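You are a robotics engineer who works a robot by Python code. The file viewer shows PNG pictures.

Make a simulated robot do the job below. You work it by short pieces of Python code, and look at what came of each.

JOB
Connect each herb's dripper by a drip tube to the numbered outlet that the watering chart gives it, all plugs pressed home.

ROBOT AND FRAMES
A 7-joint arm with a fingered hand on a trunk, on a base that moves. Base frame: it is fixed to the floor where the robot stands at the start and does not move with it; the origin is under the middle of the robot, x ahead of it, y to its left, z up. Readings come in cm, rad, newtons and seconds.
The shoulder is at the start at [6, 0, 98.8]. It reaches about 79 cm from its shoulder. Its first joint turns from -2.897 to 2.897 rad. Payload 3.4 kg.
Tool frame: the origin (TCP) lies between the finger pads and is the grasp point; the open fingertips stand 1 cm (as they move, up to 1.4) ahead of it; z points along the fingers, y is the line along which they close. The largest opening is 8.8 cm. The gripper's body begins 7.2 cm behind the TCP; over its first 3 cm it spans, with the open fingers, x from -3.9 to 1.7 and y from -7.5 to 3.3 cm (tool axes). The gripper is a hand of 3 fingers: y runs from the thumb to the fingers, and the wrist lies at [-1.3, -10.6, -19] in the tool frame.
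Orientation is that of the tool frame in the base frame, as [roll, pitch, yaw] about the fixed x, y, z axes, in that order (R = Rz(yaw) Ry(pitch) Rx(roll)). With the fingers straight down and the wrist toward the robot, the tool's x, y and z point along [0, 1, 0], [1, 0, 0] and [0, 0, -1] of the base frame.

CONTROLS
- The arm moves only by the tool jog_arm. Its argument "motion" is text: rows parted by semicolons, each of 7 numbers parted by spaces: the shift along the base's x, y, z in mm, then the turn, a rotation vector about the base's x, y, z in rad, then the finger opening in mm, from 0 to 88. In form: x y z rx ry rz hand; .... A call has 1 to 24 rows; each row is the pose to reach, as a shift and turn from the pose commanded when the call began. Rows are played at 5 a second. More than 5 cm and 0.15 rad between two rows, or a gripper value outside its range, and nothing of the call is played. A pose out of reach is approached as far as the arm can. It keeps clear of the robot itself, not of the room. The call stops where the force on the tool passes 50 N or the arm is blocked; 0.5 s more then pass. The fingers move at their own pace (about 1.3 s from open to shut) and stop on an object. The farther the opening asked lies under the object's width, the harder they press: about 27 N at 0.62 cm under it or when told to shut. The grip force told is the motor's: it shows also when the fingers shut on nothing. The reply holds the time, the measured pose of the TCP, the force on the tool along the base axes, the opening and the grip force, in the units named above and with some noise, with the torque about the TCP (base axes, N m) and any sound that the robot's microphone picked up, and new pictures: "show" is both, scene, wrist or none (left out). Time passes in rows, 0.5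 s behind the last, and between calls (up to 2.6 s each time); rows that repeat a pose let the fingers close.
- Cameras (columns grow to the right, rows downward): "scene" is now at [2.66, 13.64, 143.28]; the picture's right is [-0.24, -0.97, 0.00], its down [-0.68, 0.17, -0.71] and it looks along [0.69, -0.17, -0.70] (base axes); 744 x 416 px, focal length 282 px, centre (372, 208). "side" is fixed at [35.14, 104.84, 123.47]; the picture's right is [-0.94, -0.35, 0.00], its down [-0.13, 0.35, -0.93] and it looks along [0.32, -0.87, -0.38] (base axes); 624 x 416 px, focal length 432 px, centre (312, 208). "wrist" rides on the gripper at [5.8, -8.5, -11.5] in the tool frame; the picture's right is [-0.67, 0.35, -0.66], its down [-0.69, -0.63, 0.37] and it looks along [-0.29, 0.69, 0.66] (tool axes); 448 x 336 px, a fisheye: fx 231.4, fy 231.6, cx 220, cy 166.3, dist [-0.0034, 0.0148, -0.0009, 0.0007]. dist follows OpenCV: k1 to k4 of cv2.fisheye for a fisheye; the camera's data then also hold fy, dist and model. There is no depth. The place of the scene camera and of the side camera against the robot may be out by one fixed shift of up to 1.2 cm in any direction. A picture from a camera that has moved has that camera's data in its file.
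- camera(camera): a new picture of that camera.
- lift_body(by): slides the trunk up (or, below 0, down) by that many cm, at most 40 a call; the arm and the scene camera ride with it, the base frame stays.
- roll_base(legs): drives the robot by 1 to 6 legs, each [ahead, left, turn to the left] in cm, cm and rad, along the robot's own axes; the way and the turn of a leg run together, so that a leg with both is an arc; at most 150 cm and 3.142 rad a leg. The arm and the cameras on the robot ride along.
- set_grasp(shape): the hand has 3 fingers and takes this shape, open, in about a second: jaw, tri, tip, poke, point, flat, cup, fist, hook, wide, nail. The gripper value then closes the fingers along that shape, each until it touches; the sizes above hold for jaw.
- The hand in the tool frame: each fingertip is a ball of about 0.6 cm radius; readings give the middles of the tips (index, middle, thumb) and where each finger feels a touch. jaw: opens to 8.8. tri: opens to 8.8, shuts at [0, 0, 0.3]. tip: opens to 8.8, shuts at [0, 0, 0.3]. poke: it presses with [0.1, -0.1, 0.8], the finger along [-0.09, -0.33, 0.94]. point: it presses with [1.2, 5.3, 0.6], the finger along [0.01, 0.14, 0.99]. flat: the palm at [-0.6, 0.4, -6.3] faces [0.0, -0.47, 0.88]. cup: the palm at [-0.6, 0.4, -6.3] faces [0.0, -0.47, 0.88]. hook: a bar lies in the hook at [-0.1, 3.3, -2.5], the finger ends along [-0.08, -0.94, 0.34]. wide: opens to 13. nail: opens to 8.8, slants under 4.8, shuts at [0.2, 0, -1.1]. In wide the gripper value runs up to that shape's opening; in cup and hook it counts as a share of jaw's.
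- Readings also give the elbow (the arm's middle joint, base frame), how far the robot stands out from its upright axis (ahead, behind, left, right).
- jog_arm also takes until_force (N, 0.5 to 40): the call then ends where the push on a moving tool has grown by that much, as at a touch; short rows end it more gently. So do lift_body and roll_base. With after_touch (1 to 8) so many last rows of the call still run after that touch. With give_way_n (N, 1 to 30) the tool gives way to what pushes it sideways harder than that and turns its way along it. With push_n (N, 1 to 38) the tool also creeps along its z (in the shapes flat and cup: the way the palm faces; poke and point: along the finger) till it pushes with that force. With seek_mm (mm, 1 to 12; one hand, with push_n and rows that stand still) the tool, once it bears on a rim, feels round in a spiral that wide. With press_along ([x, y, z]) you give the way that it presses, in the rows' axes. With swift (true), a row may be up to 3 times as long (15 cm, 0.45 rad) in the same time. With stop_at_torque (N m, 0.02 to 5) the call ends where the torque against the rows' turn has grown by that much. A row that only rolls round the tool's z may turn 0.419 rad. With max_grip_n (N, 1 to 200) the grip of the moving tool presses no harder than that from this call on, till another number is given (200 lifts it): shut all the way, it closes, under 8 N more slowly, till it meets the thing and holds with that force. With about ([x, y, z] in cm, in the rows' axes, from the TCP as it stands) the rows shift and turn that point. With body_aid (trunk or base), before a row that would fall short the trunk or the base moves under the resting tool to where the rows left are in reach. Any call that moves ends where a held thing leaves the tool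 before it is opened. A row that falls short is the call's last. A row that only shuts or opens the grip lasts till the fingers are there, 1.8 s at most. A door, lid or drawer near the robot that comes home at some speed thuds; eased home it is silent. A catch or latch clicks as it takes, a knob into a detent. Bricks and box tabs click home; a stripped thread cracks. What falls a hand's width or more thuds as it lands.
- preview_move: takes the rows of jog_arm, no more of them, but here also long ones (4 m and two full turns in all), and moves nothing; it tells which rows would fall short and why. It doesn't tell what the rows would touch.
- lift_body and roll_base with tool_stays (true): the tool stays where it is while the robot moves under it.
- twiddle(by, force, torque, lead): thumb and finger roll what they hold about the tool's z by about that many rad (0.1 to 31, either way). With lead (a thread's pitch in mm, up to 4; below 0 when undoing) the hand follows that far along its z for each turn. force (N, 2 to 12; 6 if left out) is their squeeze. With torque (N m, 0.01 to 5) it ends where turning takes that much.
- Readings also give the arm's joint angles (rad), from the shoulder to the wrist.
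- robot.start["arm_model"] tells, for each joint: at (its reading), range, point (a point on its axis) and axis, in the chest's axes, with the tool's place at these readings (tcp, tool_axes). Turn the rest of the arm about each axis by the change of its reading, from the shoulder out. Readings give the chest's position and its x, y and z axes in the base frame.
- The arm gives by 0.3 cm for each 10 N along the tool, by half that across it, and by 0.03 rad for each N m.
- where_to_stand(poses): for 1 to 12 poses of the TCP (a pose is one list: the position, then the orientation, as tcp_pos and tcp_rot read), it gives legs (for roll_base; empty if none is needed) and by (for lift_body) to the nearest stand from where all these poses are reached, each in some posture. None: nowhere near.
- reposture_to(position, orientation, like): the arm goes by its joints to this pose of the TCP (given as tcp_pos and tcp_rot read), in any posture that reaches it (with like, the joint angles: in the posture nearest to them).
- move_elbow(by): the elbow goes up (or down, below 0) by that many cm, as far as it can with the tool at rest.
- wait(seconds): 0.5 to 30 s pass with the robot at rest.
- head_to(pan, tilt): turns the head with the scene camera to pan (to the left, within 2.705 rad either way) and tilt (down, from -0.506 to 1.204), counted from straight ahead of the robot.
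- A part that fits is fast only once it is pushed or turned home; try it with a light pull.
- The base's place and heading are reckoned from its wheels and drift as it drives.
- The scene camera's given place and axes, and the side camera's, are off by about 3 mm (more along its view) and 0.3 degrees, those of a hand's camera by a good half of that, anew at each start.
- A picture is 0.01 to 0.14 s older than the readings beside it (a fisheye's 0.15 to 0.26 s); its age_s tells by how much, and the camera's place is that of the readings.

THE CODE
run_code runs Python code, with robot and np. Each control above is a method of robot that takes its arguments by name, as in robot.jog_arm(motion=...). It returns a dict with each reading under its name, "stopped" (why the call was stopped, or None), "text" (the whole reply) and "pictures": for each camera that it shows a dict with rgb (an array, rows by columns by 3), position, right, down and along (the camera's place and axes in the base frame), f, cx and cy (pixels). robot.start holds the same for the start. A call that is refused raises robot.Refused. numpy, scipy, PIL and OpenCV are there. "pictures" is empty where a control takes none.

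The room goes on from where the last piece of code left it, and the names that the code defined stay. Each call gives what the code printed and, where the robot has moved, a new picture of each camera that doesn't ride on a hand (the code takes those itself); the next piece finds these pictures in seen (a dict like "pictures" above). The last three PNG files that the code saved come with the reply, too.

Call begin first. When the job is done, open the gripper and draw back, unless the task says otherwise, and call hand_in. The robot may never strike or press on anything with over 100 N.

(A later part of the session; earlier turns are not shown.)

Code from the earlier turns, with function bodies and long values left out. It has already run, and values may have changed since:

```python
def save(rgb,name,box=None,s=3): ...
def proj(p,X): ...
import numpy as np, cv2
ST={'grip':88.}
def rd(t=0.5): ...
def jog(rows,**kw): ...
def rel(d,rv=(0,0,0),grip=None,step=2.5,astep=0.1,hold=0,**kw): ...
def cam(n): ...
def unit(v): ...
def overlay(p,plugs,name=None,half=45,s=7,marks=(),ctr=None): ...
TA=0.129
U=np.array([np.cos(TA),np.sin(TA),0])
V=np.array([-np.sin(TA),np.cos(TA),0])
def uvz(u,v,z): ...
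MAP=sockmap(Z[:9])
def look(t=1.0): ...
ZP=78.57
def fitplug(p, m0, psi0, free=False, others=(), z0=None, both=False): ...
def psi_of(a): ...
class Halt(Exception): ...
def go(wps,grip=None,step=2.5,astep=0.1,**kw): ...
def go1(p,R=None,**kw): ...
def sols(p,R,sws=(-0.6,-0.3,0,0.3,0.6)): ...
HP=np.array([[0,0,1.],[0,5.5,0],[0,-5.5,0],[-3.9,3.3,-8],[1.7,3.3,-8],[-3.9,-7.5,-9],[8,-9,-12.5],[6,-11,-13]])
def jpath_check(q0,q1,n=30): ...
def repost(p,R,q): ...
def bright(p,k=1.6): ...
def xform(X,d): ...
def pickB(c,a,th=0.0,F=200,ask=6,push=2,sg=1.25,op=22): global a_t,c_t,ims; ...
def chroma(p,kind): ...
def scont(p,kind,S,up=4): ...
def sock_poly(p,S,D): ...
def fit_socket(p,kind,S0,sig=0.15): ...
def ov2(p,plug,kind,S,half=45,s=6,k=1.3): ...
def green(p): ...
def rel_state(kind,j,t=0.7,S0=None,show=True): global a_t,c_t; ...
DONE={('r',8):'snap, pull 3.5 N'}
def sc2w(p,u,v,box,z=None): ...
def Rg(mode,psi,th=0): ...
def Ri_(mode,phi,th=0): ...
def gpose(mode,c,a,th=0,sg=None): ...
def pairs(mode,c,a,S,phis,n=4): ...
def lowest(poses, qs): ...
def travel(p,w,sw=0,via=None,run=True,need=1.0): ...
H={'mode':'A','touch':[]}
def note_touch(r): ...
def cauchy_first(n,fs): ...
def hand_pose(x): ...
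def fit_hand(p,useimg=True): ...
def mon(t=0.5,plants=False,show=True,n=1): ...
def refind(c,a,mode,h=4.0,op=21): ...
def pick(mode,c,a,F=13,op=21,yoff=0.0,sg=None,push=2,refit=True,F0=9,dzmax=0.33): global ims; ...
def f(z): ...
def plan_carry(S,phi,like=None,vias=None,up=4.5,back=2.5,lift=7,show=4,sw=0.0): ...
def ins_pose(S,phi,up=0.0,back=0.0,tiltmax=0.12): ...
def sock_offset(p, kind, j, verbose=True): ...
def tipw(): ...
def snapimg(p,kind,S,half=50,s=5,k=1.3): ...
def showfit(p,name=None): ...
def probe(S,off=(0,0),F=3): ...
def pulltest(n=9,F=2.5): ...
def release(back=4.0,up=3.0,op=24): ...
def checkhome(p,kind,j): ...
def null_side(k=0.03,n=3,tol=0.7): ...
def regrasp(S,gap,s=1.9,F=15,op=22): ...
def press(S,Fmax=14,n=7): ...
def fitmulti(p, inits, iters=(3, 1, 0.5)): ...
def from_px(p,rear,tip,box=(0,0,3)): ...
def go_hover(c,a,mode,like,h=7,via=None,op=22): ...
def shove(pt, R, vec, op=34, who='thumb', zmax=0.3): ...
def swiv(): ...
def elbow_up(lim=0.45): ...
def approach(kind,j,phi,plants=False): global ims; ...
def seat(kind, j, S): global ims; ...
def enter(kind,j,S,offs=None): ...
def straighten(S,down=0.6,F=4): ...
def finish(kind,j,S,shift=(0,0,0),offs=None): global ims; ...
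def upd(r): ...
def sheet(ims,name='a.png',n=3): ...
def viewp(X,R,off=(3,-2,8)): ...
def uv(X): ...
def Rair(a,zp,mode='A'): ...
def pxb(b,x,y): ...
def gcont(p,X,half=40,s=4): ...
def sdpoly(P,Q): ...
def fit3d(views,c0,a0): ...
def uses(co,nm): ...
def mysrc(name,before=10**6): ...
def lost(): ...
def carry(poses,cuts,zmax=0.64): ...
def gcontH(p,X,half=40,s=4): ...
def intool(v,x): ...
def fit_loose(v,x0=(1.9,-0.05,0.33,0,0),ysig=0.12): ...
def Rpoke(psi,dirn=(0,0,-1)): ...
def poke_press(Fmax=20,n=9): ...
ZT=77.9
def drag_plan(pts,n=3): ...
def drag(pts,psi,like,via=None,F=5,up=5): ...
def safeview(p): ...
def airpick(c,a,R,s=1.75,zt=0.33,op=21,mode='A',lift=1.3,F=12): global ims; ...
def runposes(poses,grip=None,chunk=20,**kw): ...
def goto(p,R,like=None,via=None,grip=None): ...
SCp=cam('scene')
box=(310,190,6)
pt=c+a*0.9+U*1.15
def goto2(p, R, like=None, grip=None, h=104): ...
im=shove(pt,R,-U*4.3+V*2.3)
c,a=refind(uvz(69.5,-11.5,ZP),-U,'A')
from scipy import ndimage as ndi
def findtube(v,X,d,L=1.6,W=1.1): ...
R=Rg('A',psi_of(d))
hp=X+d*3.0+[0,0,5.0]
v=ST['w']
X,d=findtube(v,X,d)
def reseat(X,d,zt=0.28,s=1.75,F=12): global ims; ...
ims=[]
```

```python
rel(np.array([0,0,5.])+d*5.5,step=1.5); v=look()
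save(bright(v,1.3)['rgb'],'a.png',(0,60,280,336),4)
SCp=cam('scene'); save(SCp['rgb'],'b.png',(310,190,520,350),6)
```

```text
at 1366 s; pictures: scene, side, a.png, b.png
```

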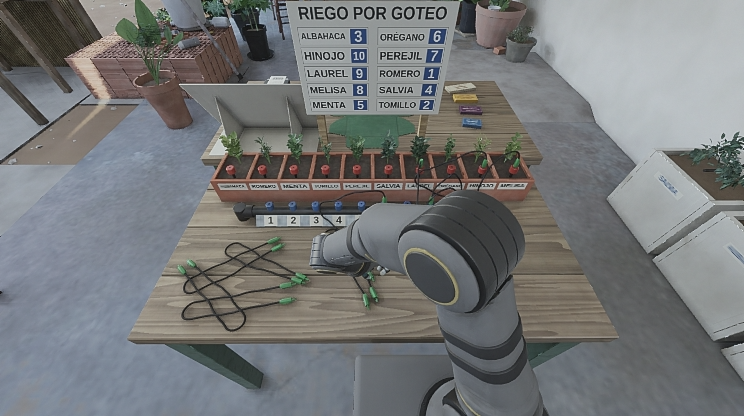

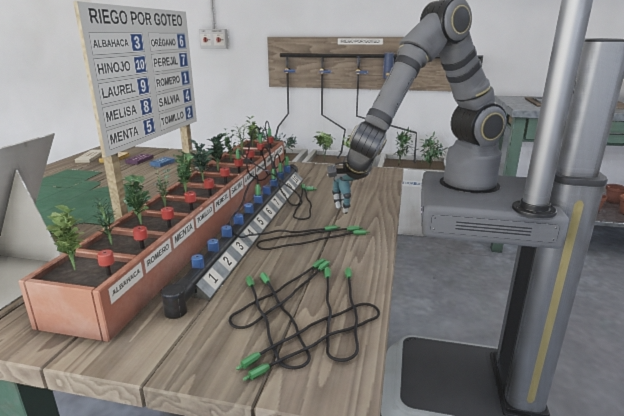

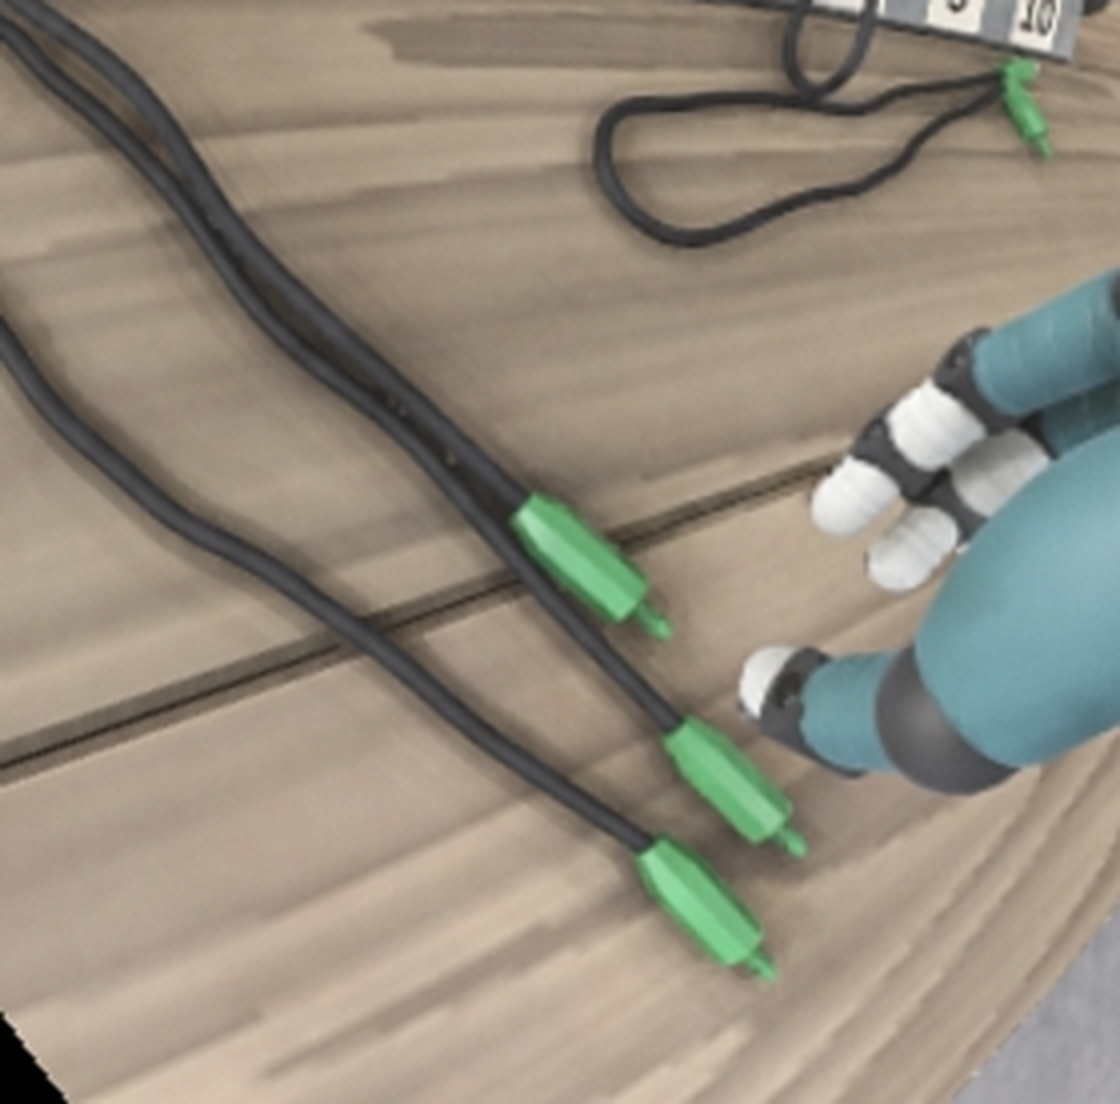

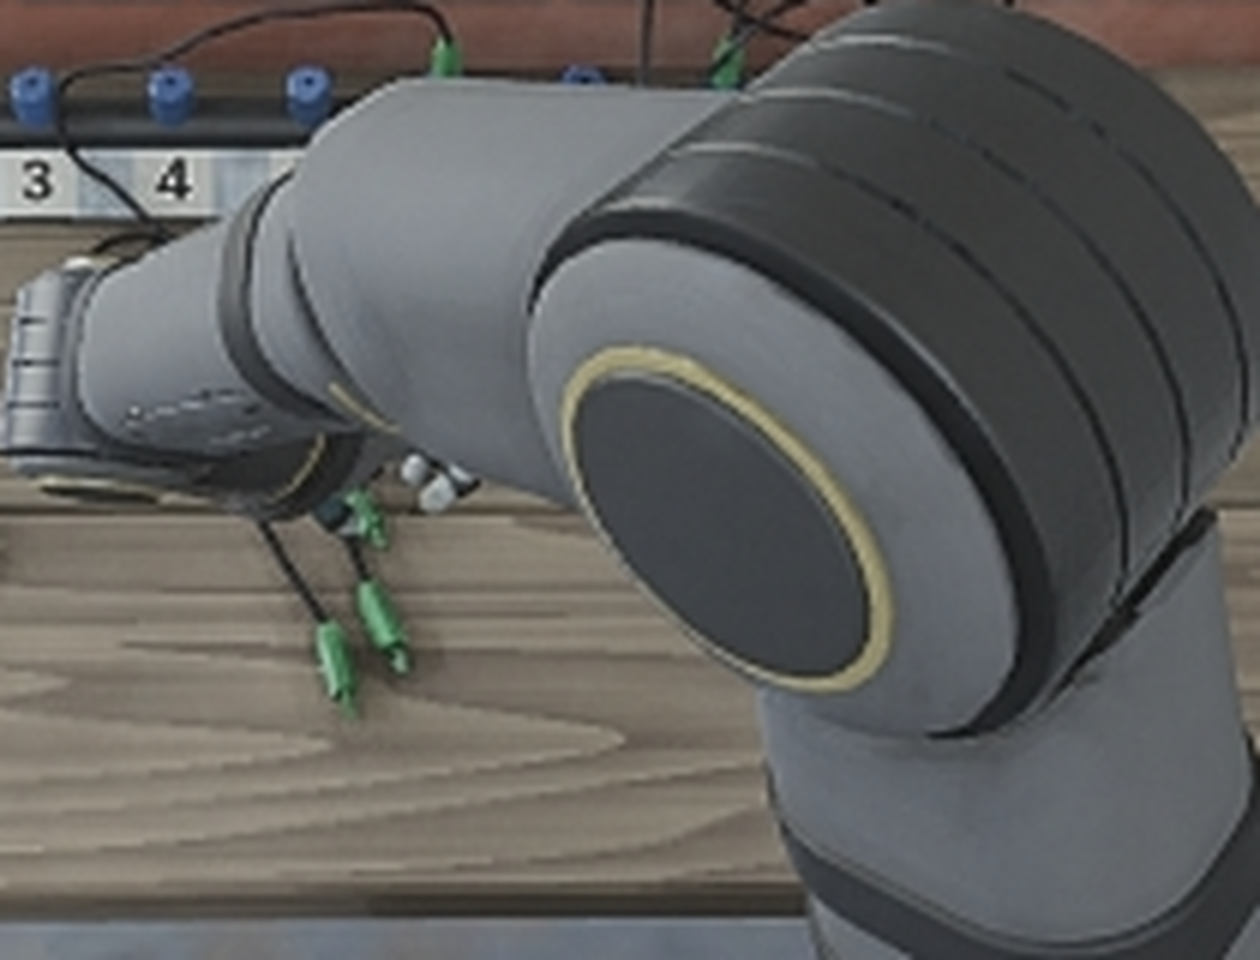

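```python
c0,a0=from_px(v,(528,505),(668,635),(0,60,4)); c,a,e,fr=fitplug(v,c0-a0*1.5,psi_of(a0)); print(uv(c),uv(a),e,fr)
def nudge(pt,R,vec,h=0.5,op=34):
    # thumb h over the table at pt, slid along vec
    tips=np.array([0,-(op/20+0.75),1.03]); tp=np.r_[pt[:2],ZT+0.03+h]-R@tips
    go1(tp+[0,0,1.5],R,grip=op,step=2); look(0.7); r=go1(tp,R,step=0.5,until_force=2); p=look(0.5); print('nudge dz %.2f'%(ST['p'][2]-tp[2]),ST['r'].get('touch'))
    im=overlay(bright(p,1.3),[],half=70,s=4,ctr=ST['p']); rel(vec,step=0.5,until_force=5); rel([0,0,3.5],step=1.5); return im
R=Rg('A',psi_of(a)); y=R[:,1]
im=nudge(c-a*1.2-y*1.45,R,y*3.2,h=0.5); sheet([im])
c,a=refind(c+y*2.8,a,'A')
```

```text
[63.98  1.64 78.57] [-0.87 -0.5   0.  ] 0.14159110539937625 1.0
nudge dz -0.01 None
refind [65.21  6.93 78.57] -2.341 0.12 1.0
at 1375 s; pictures: scene, side, a.png, b.png
```

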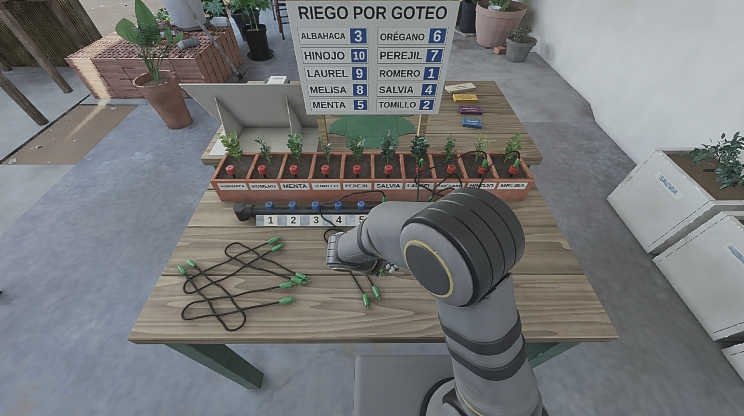

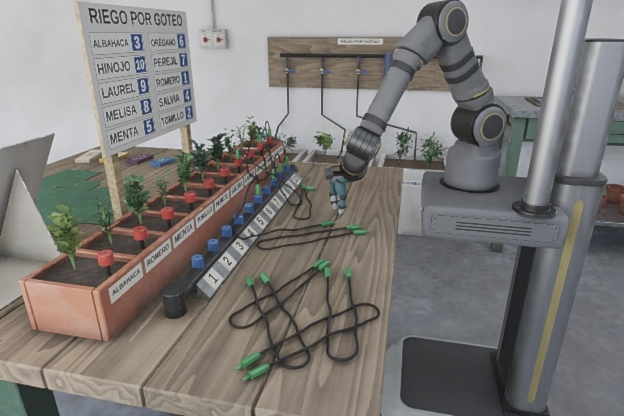

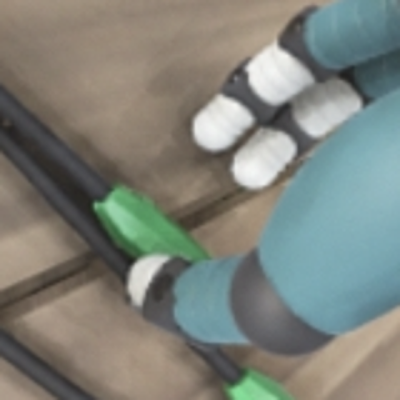

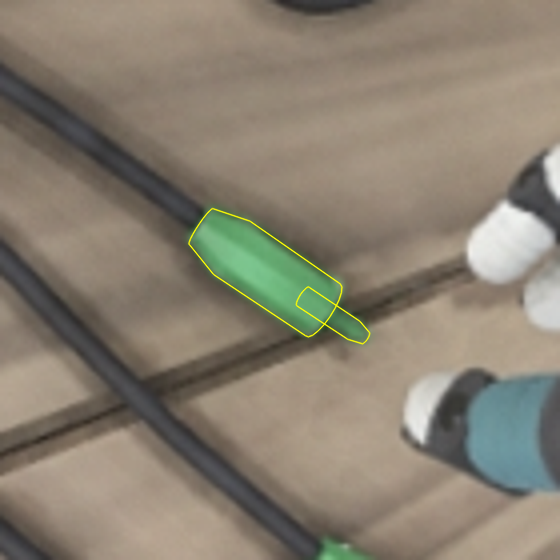

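```python
X,d=findtube(ST['w'],uvz(66.2,3.2,78.2),uvz(-0.87,-0.49,0)); print(uv(X),uv(d))
ims=[]
pick2('A',c,a,op=21,lean=0.0,post=0,F=9,F0=9)
print(np.mean([rd(0.5)['fingertips'] for i in range(3)],0))
def pushin(X,d,zt=0.30,Fg=4,F=12,n=3):
    global ims
    R=Rg(H['mode'],psi_of(d)); g=np.array([0,H['x'][1],H['x'][2]]); tp=np.r_[X[:2],78.95]-R@g
    go1(tp+[0,0,0.8],R,step=1.2); look(0.7); e=tp-ST['p']
    r=jog([[e[0]*10,e[1]*10,-2,0,0,0,0]]+[[e[0]*10,e[1]*10,-2-0.6*(i+1),0,0,0,0] for i in range(15)],until_force=1.2); mon(0.5,show=False)
    g=np.array([0,H['x'][1],H['x'][2]]); print('plug axis z %.2f'%(ST['p']+ST['R']@g)[2],'lateral %.2f'%((ST['p']+ST['R']@g-X)@np.cross([0,0,1],d)),ST['r']['mean force'])
    jog([[0,0,0,0,0,0,0]]*2,max_grip_n=Fg)
    for i in range(n):
        r=jog([[0,0,-0.6*(k+1),0,0,0,0] for k in range(3)],until_force=6); H['touch']=H['touch'][-1:]; mon(0.5); lost()
        print('   F',ST['r']['mean force'],'tcp z %.2f'%ST['p'][2],ST['r'].get('touch'))
        if H['x'][2]<zt+0.04 or ST['r']['mean force'][2]>7: break
    jog([[0,0,0,0,0,0,0]]*2,max_grip_n=9); H['touch']=[]
    r=rel([0,0,1.5],step=0.5,grip=0); note_touch(r); r=jog([[0,0,0,0,0,0,0]]*2,max_grip_n=F); note_touch(r); mon(0.5,n=2); lost()
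pushin(X,d)
print(np.mean([rd(0.5)['fingertips'] for i in range(3)],0))
sheet(ims,n=4)
```

```text
tube off -0.08 ang 0.10 res 0.16 n 15
[66.16  3.27 78.2 ] [-0.82 -0.58  0.  ]
fit [-0.05 -0.03  0.  ] -0.023 0.25 0.71
down dz 0.11 tool [-1.73 -0.01  0.41] [-1. -0.  0.] [-0.04, 0.08, 1.13] [None, None, [0.25, -1.99, 0.9]] [[0.77, 1.73, 1.0], None, None]
shut 0.7 9.2 [[0.43, 0.46, 0.32], [-1.04, 0.51, 0.33], [0.04, -0.82, 0.43]] None
t 1383 w 0.68 g 8.4 x [ 1.74 -0.11  0.48  0.02  0.    0.15] tip [-2.82 -0.18  0.47] (0.22, 54, np.float64(-0.1), np.float64(-0.01)) 
t 1385 w 0.68 g 9.0 x [ 1.75 -0.09  0.51  0.   -0.02  0.16] tip [-2.83 -0.1   0.56] (0.22, 56, np.float64(-0.08), np.float64(-0.03)) 
[[ 0.46  0.88  0.2 ]
 [-0.88  0.93  0.3 ]
 [-0.06 -1.14  0.27]]
t 1392 w 0.74 g 8.8 x [ 1.74 -0.09  0.5  -0.01 -0.01  0.17] tip [-2.82 -0.06  0.51] (0.22, 54, np.float64(-0.08), np.float64(-0.05)) 
plug axis z 78.67 lateral 0.05 [-0.18, -0.43, 0.71]
t 1394 w 0.82 g 4.2 x [ 1.68 -0.05  0.49  0.01  0.01  0.22] tip [-2.76 -0.07  0.45] (0.23, 59, np.float64(-0.04), np.float64(-0.04)) 
   F [0.52, -0.61, 2.22] tcp z 79.14 [[0.49, 0.6, 0.33], [-0.93, 0.62, 0.29], [-0.02, -0.62, 0.27]]
t 1396 w 0.88 g 4.1 x [ 1.69 -0.01  0.5   0.01  0.03  0.31] tip [-2.77 -0.04  0.42] (0.23, 55, np.float64(-0.0), np.float64(-0.03)) 
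   F [-0.34, 0.22, 6.46] tcp z 79.08 [[0.49, 0.61, 0.31], [-0.9, 0.66, 0.25], [-0.02, -0.63, 0.2]]
t 1397 w 0.90 g 3.8 x [ 1.71 -0.    0.48  0.02  0.04  0.26] tip [-2.79 -0.07  0.38] (0.22, 56, np.float64(0.01), np.float64(0.0)) 
   F [-0.54, 0.67, 8.77] tcp z 79.03 [[0.52, 0.65, 0.27], [-0.93, 0.6, 0.26], [0.01, -0.61, 0.25]]
t 1401 w 0.63 g 12.2 x [ 1.72 -0.04  0.52  0.03  0.04  0.15] tip [-2.8  -0.14  0.4 ] (0.22, 54, np.float64(-0.03), np.float64(0.03)) 
[[ 0.57  0.81  0.28]
 [-1.04  0.86  0.35]
 [ 0.04 -0.96  0.2 ]]
at 1402 s; pictures: scene, side, a.png
```

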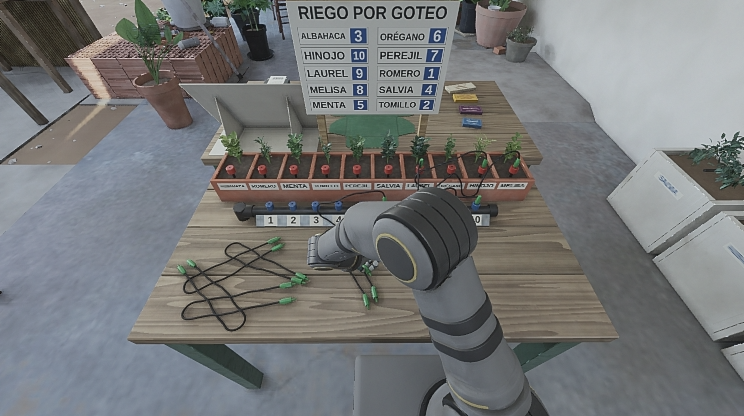

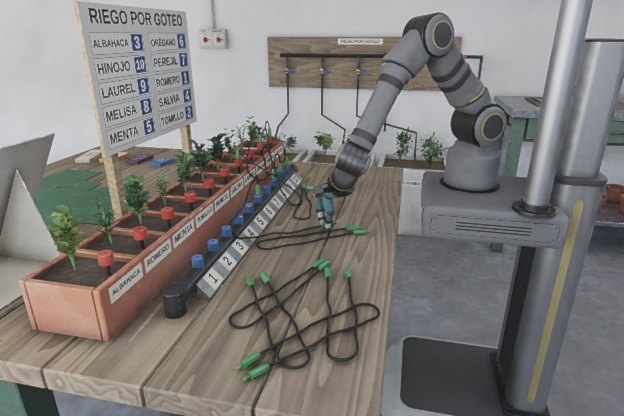

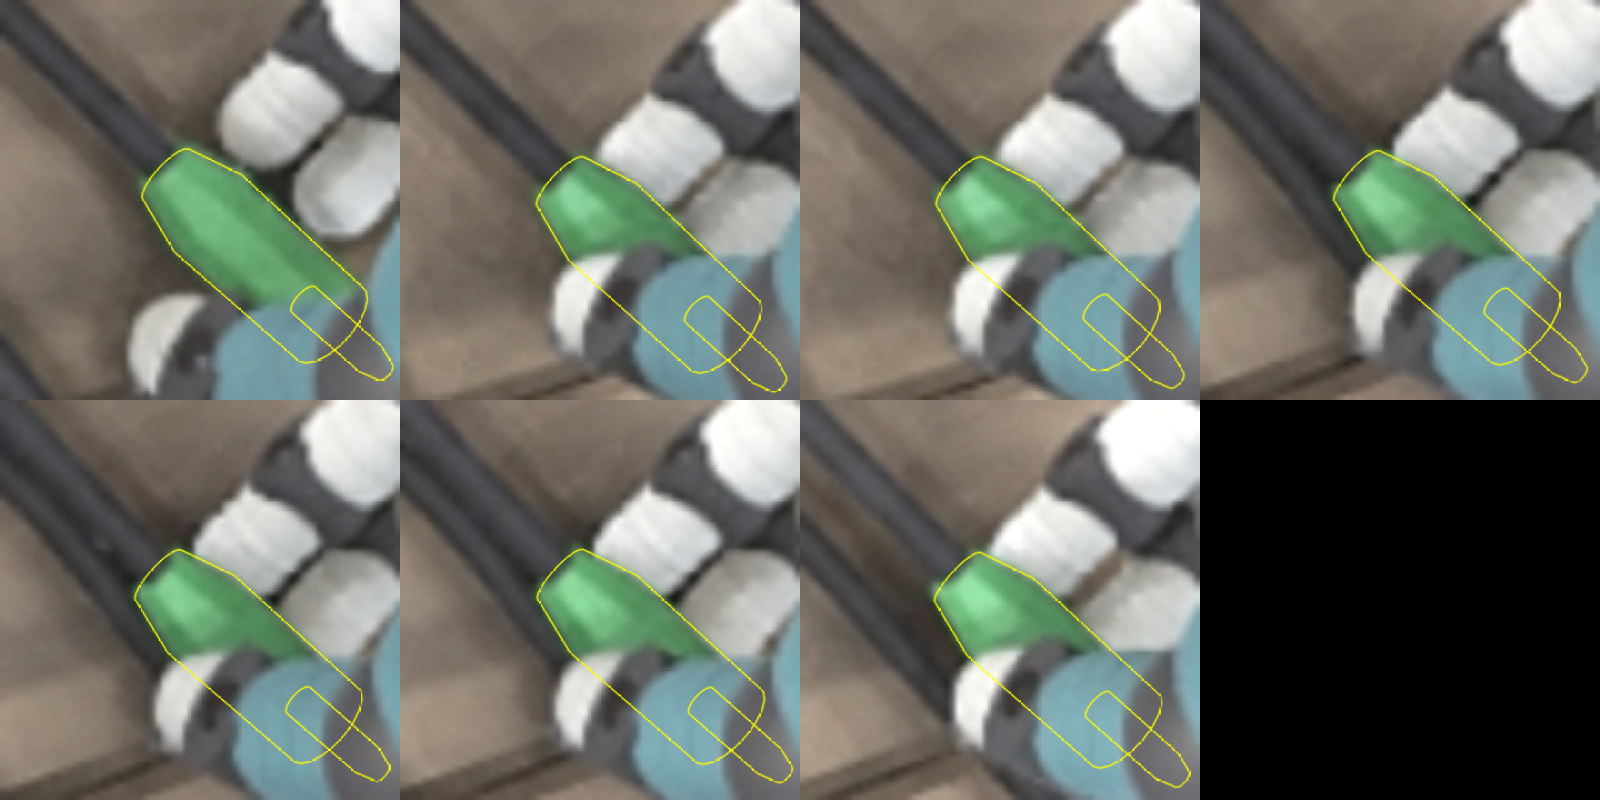

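```python
def tablein(Fg=1.5,Fp=7,F=12):
    global ims
    g=np.array([0,H['x'][1],H['x'][2]]); h=(ST['p']+ST['R']@g)[2]-78.5
    r=jog([[0,0,-max(0,h-0.35)*10*(i+1)/3,0,0,0,0] for i in range(3)]+[[0,0,-max(0,h-0.35)*10-0.6*(i+1),0,0,0,0] for i in range(12)],until_force=1.5)
    jog([[0,0,0,0,0,0,0]]*2,max_grip_n=Fg); rr=rd(0.5)
    for i in range(6):
        if rr['mean force'][2]>Fp: break
        r=jog([[0,0,-0.7,0,0,0,0],[0,0,-1.2,0,0,0,0]],until_force=8); rr=rd(0.5); print('   F',rr['mean force'],'z %.2f'%rr['tcp_pos'][2],rr['width'],rr.get('touch'))
    H['touch']=[]; mon(0.5); lost()
    r=jog([[0,0,0,0,0,0,0]]*3,max_grip_n=9); print('   tight',r['width'],r.get('mean force'),r.get('touch')); H['touch']=[]
    r=rel([0,0,1.5],step=0.5,grip=0); note_touch(r); mon(0.5,n=2); lost()
    r=jog([[0,0,0,0,0,0,0]]*2,max_grip_n=F); note_touch(r); mon(0.5,n=2); lost()
ims=[]
rel(ST['R'][:,1]*3.2,step=1.0); look(0.5)
tablein()
sheet(ims,n=4)
```

```text
F [-0.27, -1.28, 3.68] z 78.96 0.82 [[0.49, 0.65, 0.25], [-0.76, 0.68, 0.61], [0.12, -1.01, 0.55]]
   F [0.4, -0.96, 3.74] z 78.96 0.82 [[0.45, 0.56, 0.34], [-0.74, 0.7, 0.64], [0.04, -0.89, 0.6]]
   F [0.36, -1.23, 6.31] z 78.95 0.85 [[0.61, 0.68, 0.47], [-0.81, 0.75, 0.65], [0.08, -0.97, 0.69]]
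   F [0.25, 0.17, 11.15] z 78.94 0.85 [[0.58, 0.85, 0.64], [-0.78, 0.68, 0.66], [0.17, -1.03, 0.84]]
t 1414 w 0.85 g 1.6 x [ 1.7  -0.11  0.37  0.04  0.03  0.21] tip [-2.78 -0.23  0.28] (0.2, 57, -0.13, 0.04) 
   tight 0.74 [-0.86, -0.14, 10.9] [[0.73, 0.68, 0.5], [-0.95, 0.6, 0.31], [0.12, -0.87, 0.57]]
t 1416 w 0.77 g 8.9 x [ 1.75 -0.03  0.49  0.08  0.07  0.18] tip [-2.81 -0.25  0.3 ] (0.21, 53, np.float64(-0.02), np.float64(0.11)) 
t 1418 w 0.64 g 12.0 x [1.74 0.01 0.53 0.05 0.08 0.22] tip [-2.81 -0.12  0.3 ] (0.2, 52, np.float64(0.01), np.float64(0.05))
at 1418 s; pictures: scene, side, a.png
```

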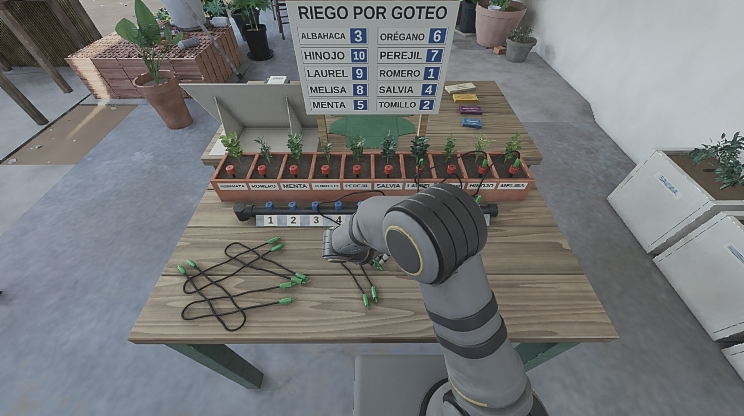

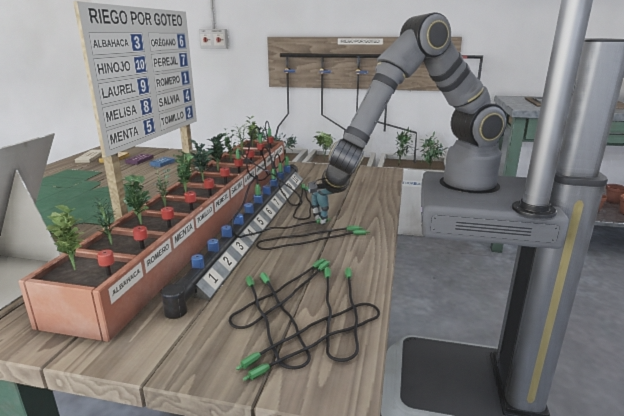

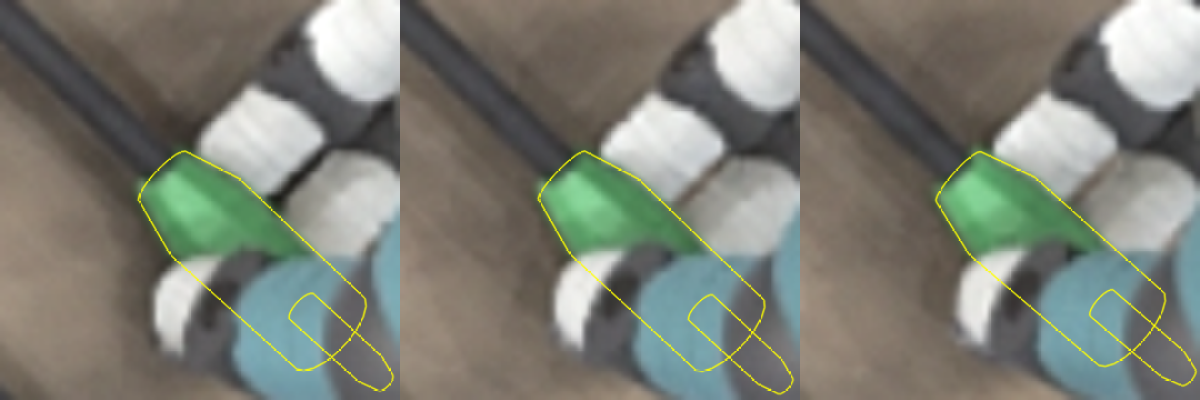

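```python
jog([[0,0,0,0,0,0,0]]*2,max_grip_n=9)
c0,a0=from_px(v,(683,730),(800,855),(0,60,4)); 
R=Rg('A',psi_of(a0)); go([(ST['p']+[0,0,2.5],ST['R']),(c0+a0*2.5+[0,0,5.5],R)],step=1.5); w=look()
cb,ab,e,fr=fitplug(w,c0-a0*1.5,psi_of(a0)); print(uv(cb),uv(ab),e,fr,cb-c0)
def plugin(cb,ab,gain=0.2,Fg=1.5,F=12):
    global ims
    R=Rg(H['mode'],psi_of(ab)); g=np.array([0,H['x'][1],H['x'][2]]); X=cb-ab*1.25; tp=np.r_[X[:2],79.7]-R@g
    go1(tp+[0,0,0.8],R,step=1.2); look(0.7); e=tp-ST['p']
    r=jog([[e[0]*10,e[1]*10,-2,0,0,0,0]]+[[e[0]*10,e[1]*10,-2-0.6*(i+1),0,0,0,0] for i in range(15)],until_force=1.2); w=look(0.5); z0=ST['p'][2]
    print('plug axis z %.2f'%(ST['p']+ST['R']@g)[2],'lateral %.2f'%((ST['p']+ST['R']@g-X)@np.cross([0,0,1],ab)),ST['r']['mean force']); ims.append(intool(w,H['x'][:5]))
    jog([[0,0,0,0,0,0,0]]*2,max_grip_n=Fg); w0=rd(0.5)['width']
    for i in range(4):
        r=jog([[0,0,-0.5,0,0,0,0],[0,0,-1.0,0,0,0,0]],until_force=6); w=look(0.5); rr=ST['r']; print('   F',rr['mean force'],'down %.2f'%(z0-ST['p'][2]),rr['width'],rr.get('touch')); ims.append(intool(w,H['x'][:5]))
        if z0-ST['p'][2]>gain or rr['mean force'][2]>7 or rr['width']<0.4: break
    lost()
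    r=jog([[0,0,0,0,0,0,0]]*2,max_grip_n=9); H['touch']=[]
    r=rel([0,0,1.5],step=0.5,grip=0); note_touch(r); mon(0.5,n=2); lost()
    r=jog([[0,0,0,0,0,0,0]]*2,max_grip_n=F); note_touch(r); mon(0.5,n=2); lost()
ims=[overlay(bright(w,1.3),[(cb,ab)],None,half=50,s=4)]
if e<0.4: plugin(cb,ab)
sheet(ims,n=4)
```

```text
[58.5   0.83 78.57] [-0.97 -0.24  0.  ] 0.16660560706544092 1.0 [0.18 0.04 0.  ]
plug axis z 79.64 lateral -0.03 [-0.36, 0.01, 0.97]
   F [-0.14, -0.43, 1.38] down 0.03 0.71 [[0.53, 0.59, 0.4], [-0.92, 0.5, 0.4], [-0.03, -0.73, 0.3]]
   F [0.32, -0.03, 3.16] down 0.03 0.67 [[0.5, 0.57, 0.19], [-0.9, 0.48, 0.3], [0.03, -0.69, 0.32]]
   F [0.19, 0.16, 3.51] down 0.33 0.67 [[0.43, 0.51, 0.29], [-0.93, 0.52, 0.3], [-0.04, -0.74, 0.29]]
t 1437 w 0.71 g 9.7 x [ 1.37 -0.01  0.39  0.03  0.17 -0.18] tip [-2.41 -0.08 -0.02] (0.38, 75, np.float64(-0.02), np.float64(0.04)) 
t 1438 w 0.63 g 12.0 x [1.69 0.02 0.29 0.06 0.08 0.19] tip [-2.75 -0.16  0.07] (0.19, 61, np.float64(0.02), np.float64(0.07))
at 1438 s; pictures: scene, side, a.png
```

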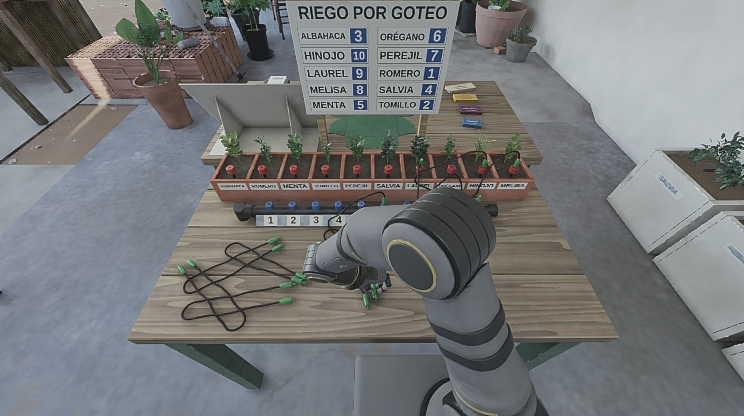

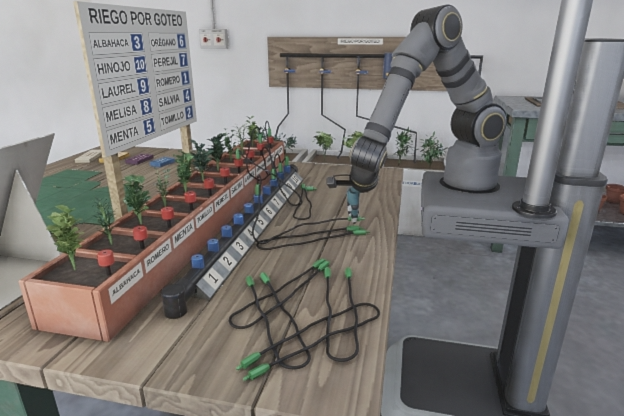

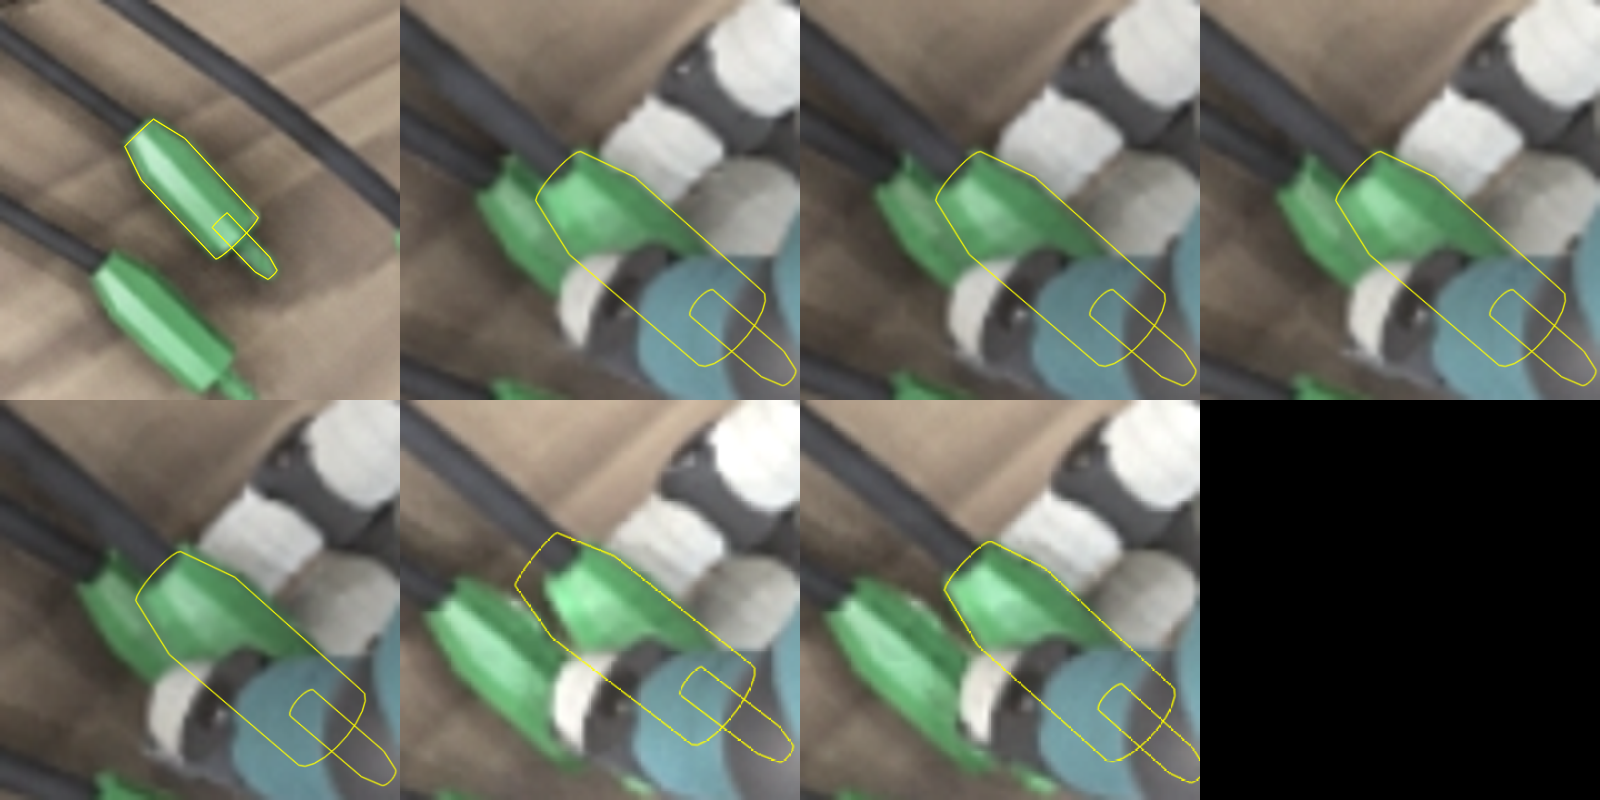

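```python
rel([0,0,3.5],step=1.2); ims=[]; mon(0.5,n=2); lost()
print(HP.round(1).tolist())
def clear_plugs(p,R):
    # least gap between the wrist housing / hand body and the installed plugs
    A=p+R@np.array([-1.3,-5.7,-9.8]); ax=R@unit(np.array([0,-0.47,-0.88])); worst=(99,None)
    for (k,j) in DONE:
        for dz in (0,1.5,3.0):
            q=MAP[k][j]+[0,0,dz]; s=(q-A)@ax; r_=np.linalg.norm(q-A-ax*s)
            g=np.hypot(max(0,-s),max(0,r_-4.4)) if (s<0 or r_>4.4) else -min(s,4.4-r_)
            t=R.T@(q-p); lo=np.array([-3.9,-7.5,-10.2]); hi=np.array([1.7,3.3,-7.2]); g2=np.linalg.norm(np.maximum(0,np.maximum(lo-t,t-hi)))
            lo=np.array([-2.4,-5.0,-7.2]); hi=np.array([2,4.0,-2]); g3=np.linalg.norm(np.maximum(0,np.maximum(lo-t,t-hi)))
            g=min(g,g2,g3)-(0.4 if dz==3 else 0.63 if dz else 1.2)
            if g<worst[0]: worst=(round(g,2),(k,j,dz))
    return worst
S=MAP['r'][7]
for phi in (-0.3,-0.1,0.1,0.3,0.45,0.6,0.75):
    out=[]
    for th in (0,0.1):
        R=Ri_('A',TA+phi,th); tp=S+[0,0,-0.6]-R@H['tip']; out.append(clear_plugs(tp,R))
    print(phi,out,[(s[0][4:],round(s[2],2)) for s in sols(tp,R,(0,))])
print(ST['q'])
```

```text
t 1440 w 0.67 g 11.9 x [1.68 0.05 0.32 0.06 0.04 0.21] tip [-2.75 -0.13  0.21] (0.19, 56, np.float64(0.04), np.float64(0.07)) 
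[[0.0, 0.0, 1.0], [0.0, 5.5, 0.0], [0.0, -5.5, 0.0], [-3.9, 3.3, -8.0], [1.7, 3.3, -8.0], [-3.9, -7.5, -9.0], [8.0, -9.0, -12.5], [6.0, -11.0, -13.0]]
-0.3 [(np.float64(-0.18), ('b', 7, 3.0)), (np.float64(0.78), ('b', 7, 3.0))] [(array([-1.88,  1.17, -2.37]), np.float64(0.63)), (array([ 1.26, -1.17,  0.77]), np.float64(0.84))]
-0.1 [(np.float64(-0.64), ('b', 7, 3.0)), (np.float64(0.37), ('b', 7, 3.0))] [(array([-2.16,  1.05, -2.19]), np.float64(0.7)), (array([ 0.98, -1.05,  0.96]), np.float64(0.95))]
0.1 [(np.float64(0.12), ('b', 7, 3.0)), (np.float64(0.96), ('b', 7, 3.0))] [(array([-2.49,  0.97, -1.99]), np.float64(0.38)), (array([ 0.65, -0.97,  1.15]), np.float64(0.96))]
0.3 [(np.float64(1.15), ('b', 8, 3.0)), (np.float64(2.04), ('b', 8, 3.0))] [(array([ 0.29, -0.92,  1.35]), np.float64(0.9))]
0.45 [(np.float64(1.15), ('b', 8, 3.0)), (np.float64(1.92), ('b', 8, 3.0))] [(array([ 0.01, -0.9 ,  1.51]), np.float64(0.91))]
0.6 [(np.float64(1.15), ('b', 8, 3.0)), (np.float64(1.91), ('b', 8, 3.0))] [(array([-0.28, -0.89,  1.67]), np.float64(0.95))]
0.75 [(np.float64(1.21), ('b', 8, 3.0)), (np.float64(1.86), ('r', 8, 0))] [(array([ 2.58,  0.91, -1.3 ]), np.float64(0.28)), (array([-0.56, -0.91,  1.84]), np.float64(1.03))]
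[-0.55  0.4   0.27  2.09  2.45 -1.18 -0.55]
at 1441 s; pictures: scene, side
```

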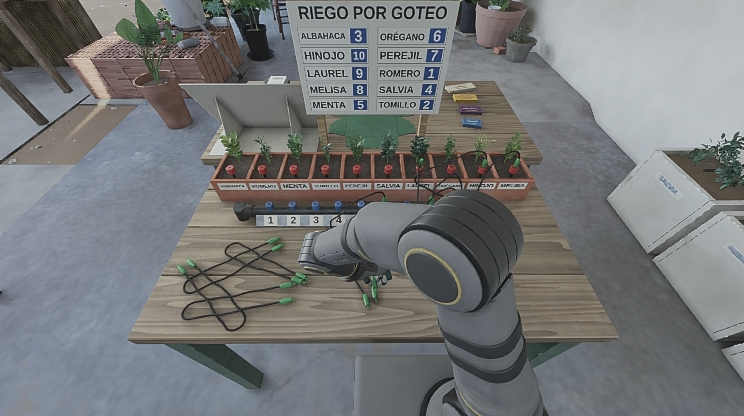

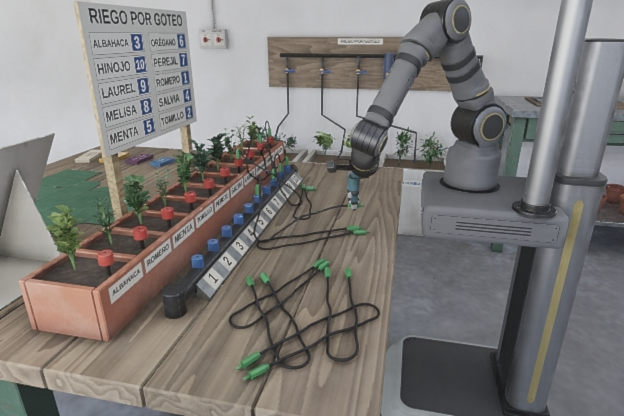

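```python
THMIN=0.0
exec(mysrc('ins_pose',121).replace("(0.0 if blue else -0.05)","THMIN"),globals())
poses=plan_carry(S,0.4,like=np.array([0.1,-0.9,1.45]),lift=8,up=6.5,back=1.5,show=4,vias=[uvz(70,0,101),uvz(82,-14,103)])
ims=[]
carry(poses,[10,19,27])
sheet(ims,n=4); save(bright(ST['w'],1.2)['rgb'],'b.png',None,2)
sd=cam('side'); save(sd['rgb'],'c.png',(200,100,380,270),7)
```

```text
0 [59.31  8.49 86.96] plug [-0.95 -0.3  -0.  ] low 86.0 [-0.48  0.31  0.34  2.13  2.45 -1.18 -0.55]
4 [60.46  8.49 93.88] plug [-0.92 -0.31 -0.24] low 92.9 [ 0.65  0.1   1.51  2.25  2.35 -1.17 -0.46]
8 [65.61  8.54 97.95] plug [-0.74 -0.33 -0.58] low 97.2 [ 1.16  0.09  2.02  2.33  1.95 -1.13 -0.12]
12 [ 70.84   7.33 101.2 ] plug [-0.54 -0.3  -0.79] low 100.5 [ 1.02  0.07  1.77  2.37  1.57 -1.09  0.2 ]
16 [ 76.29   2.36 102.  ] plug [-0.41 -0.23 -0.88] low 101.2 [ 0.07  0.09  0.59  2.38  1.26 -1.06  0.48]
20 [ 81.73  -2.61 102.8 ] plug [-0.28 -0.17 -0.95] low 100.4 [-0.1   0.2   0.19  2.31  0.94 -1.03  0.75]
24 [ 87.9   -7.02 101.78] plug [-0.16 -0.1  -0.98] low 97.3 [-0.    0.4   0.06  2.14  0.56 -1.    1.07]
28 [ 94.31 -11.25 100.16] plug [-0.07 -0.01 -1.  ] low 94.0 [ 0.15  0.64  0.01  1.87  0.17 -0.96  1.42]
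29 [ 95.91 -12.3   99.76] plug [-0.05  0.01 -1.  ] low 93.1 [ 0.19  0.71  0.    1.78  0.07 -0.95  1.5 ]
clear 6.9
every row is in reach
t 1444 w 0.67 g 11.6 x [1.66 0.06 0.32 0.06 0.07 0.1 ] tip [-2.73 -0.12  0.13] (0.16, 55, np.float64(0.05), np.float64(0.08)) 
t 1447 w 0.64 g 11.8 x [ 1.49  0.06  0.32  0.06  0.16 -0.08] tip [-2.53 -0.09 -0.08] (0.41, 74, np.float64(0.05), np.float64(0.08)) 
t 1450 w 0.64 g 12.1 x [1.63 0.05 0.36 0.07 0.14 0.04] tip [-2.68 -0.15 -0.02] (0.18, 67, np.float64(0.05), np.float64(0.09)) 
t 1452 w 0.51 g 12.1 x [1.67 0.05 0.39 0.05 0.17 0.13] tip [-2.71 -0.1  -0.06] (0.17, 56, np.float64(0.05), np.float64(0.07))
at 1452 s; pictures: scene, side, a.png, b.png, c.png
```

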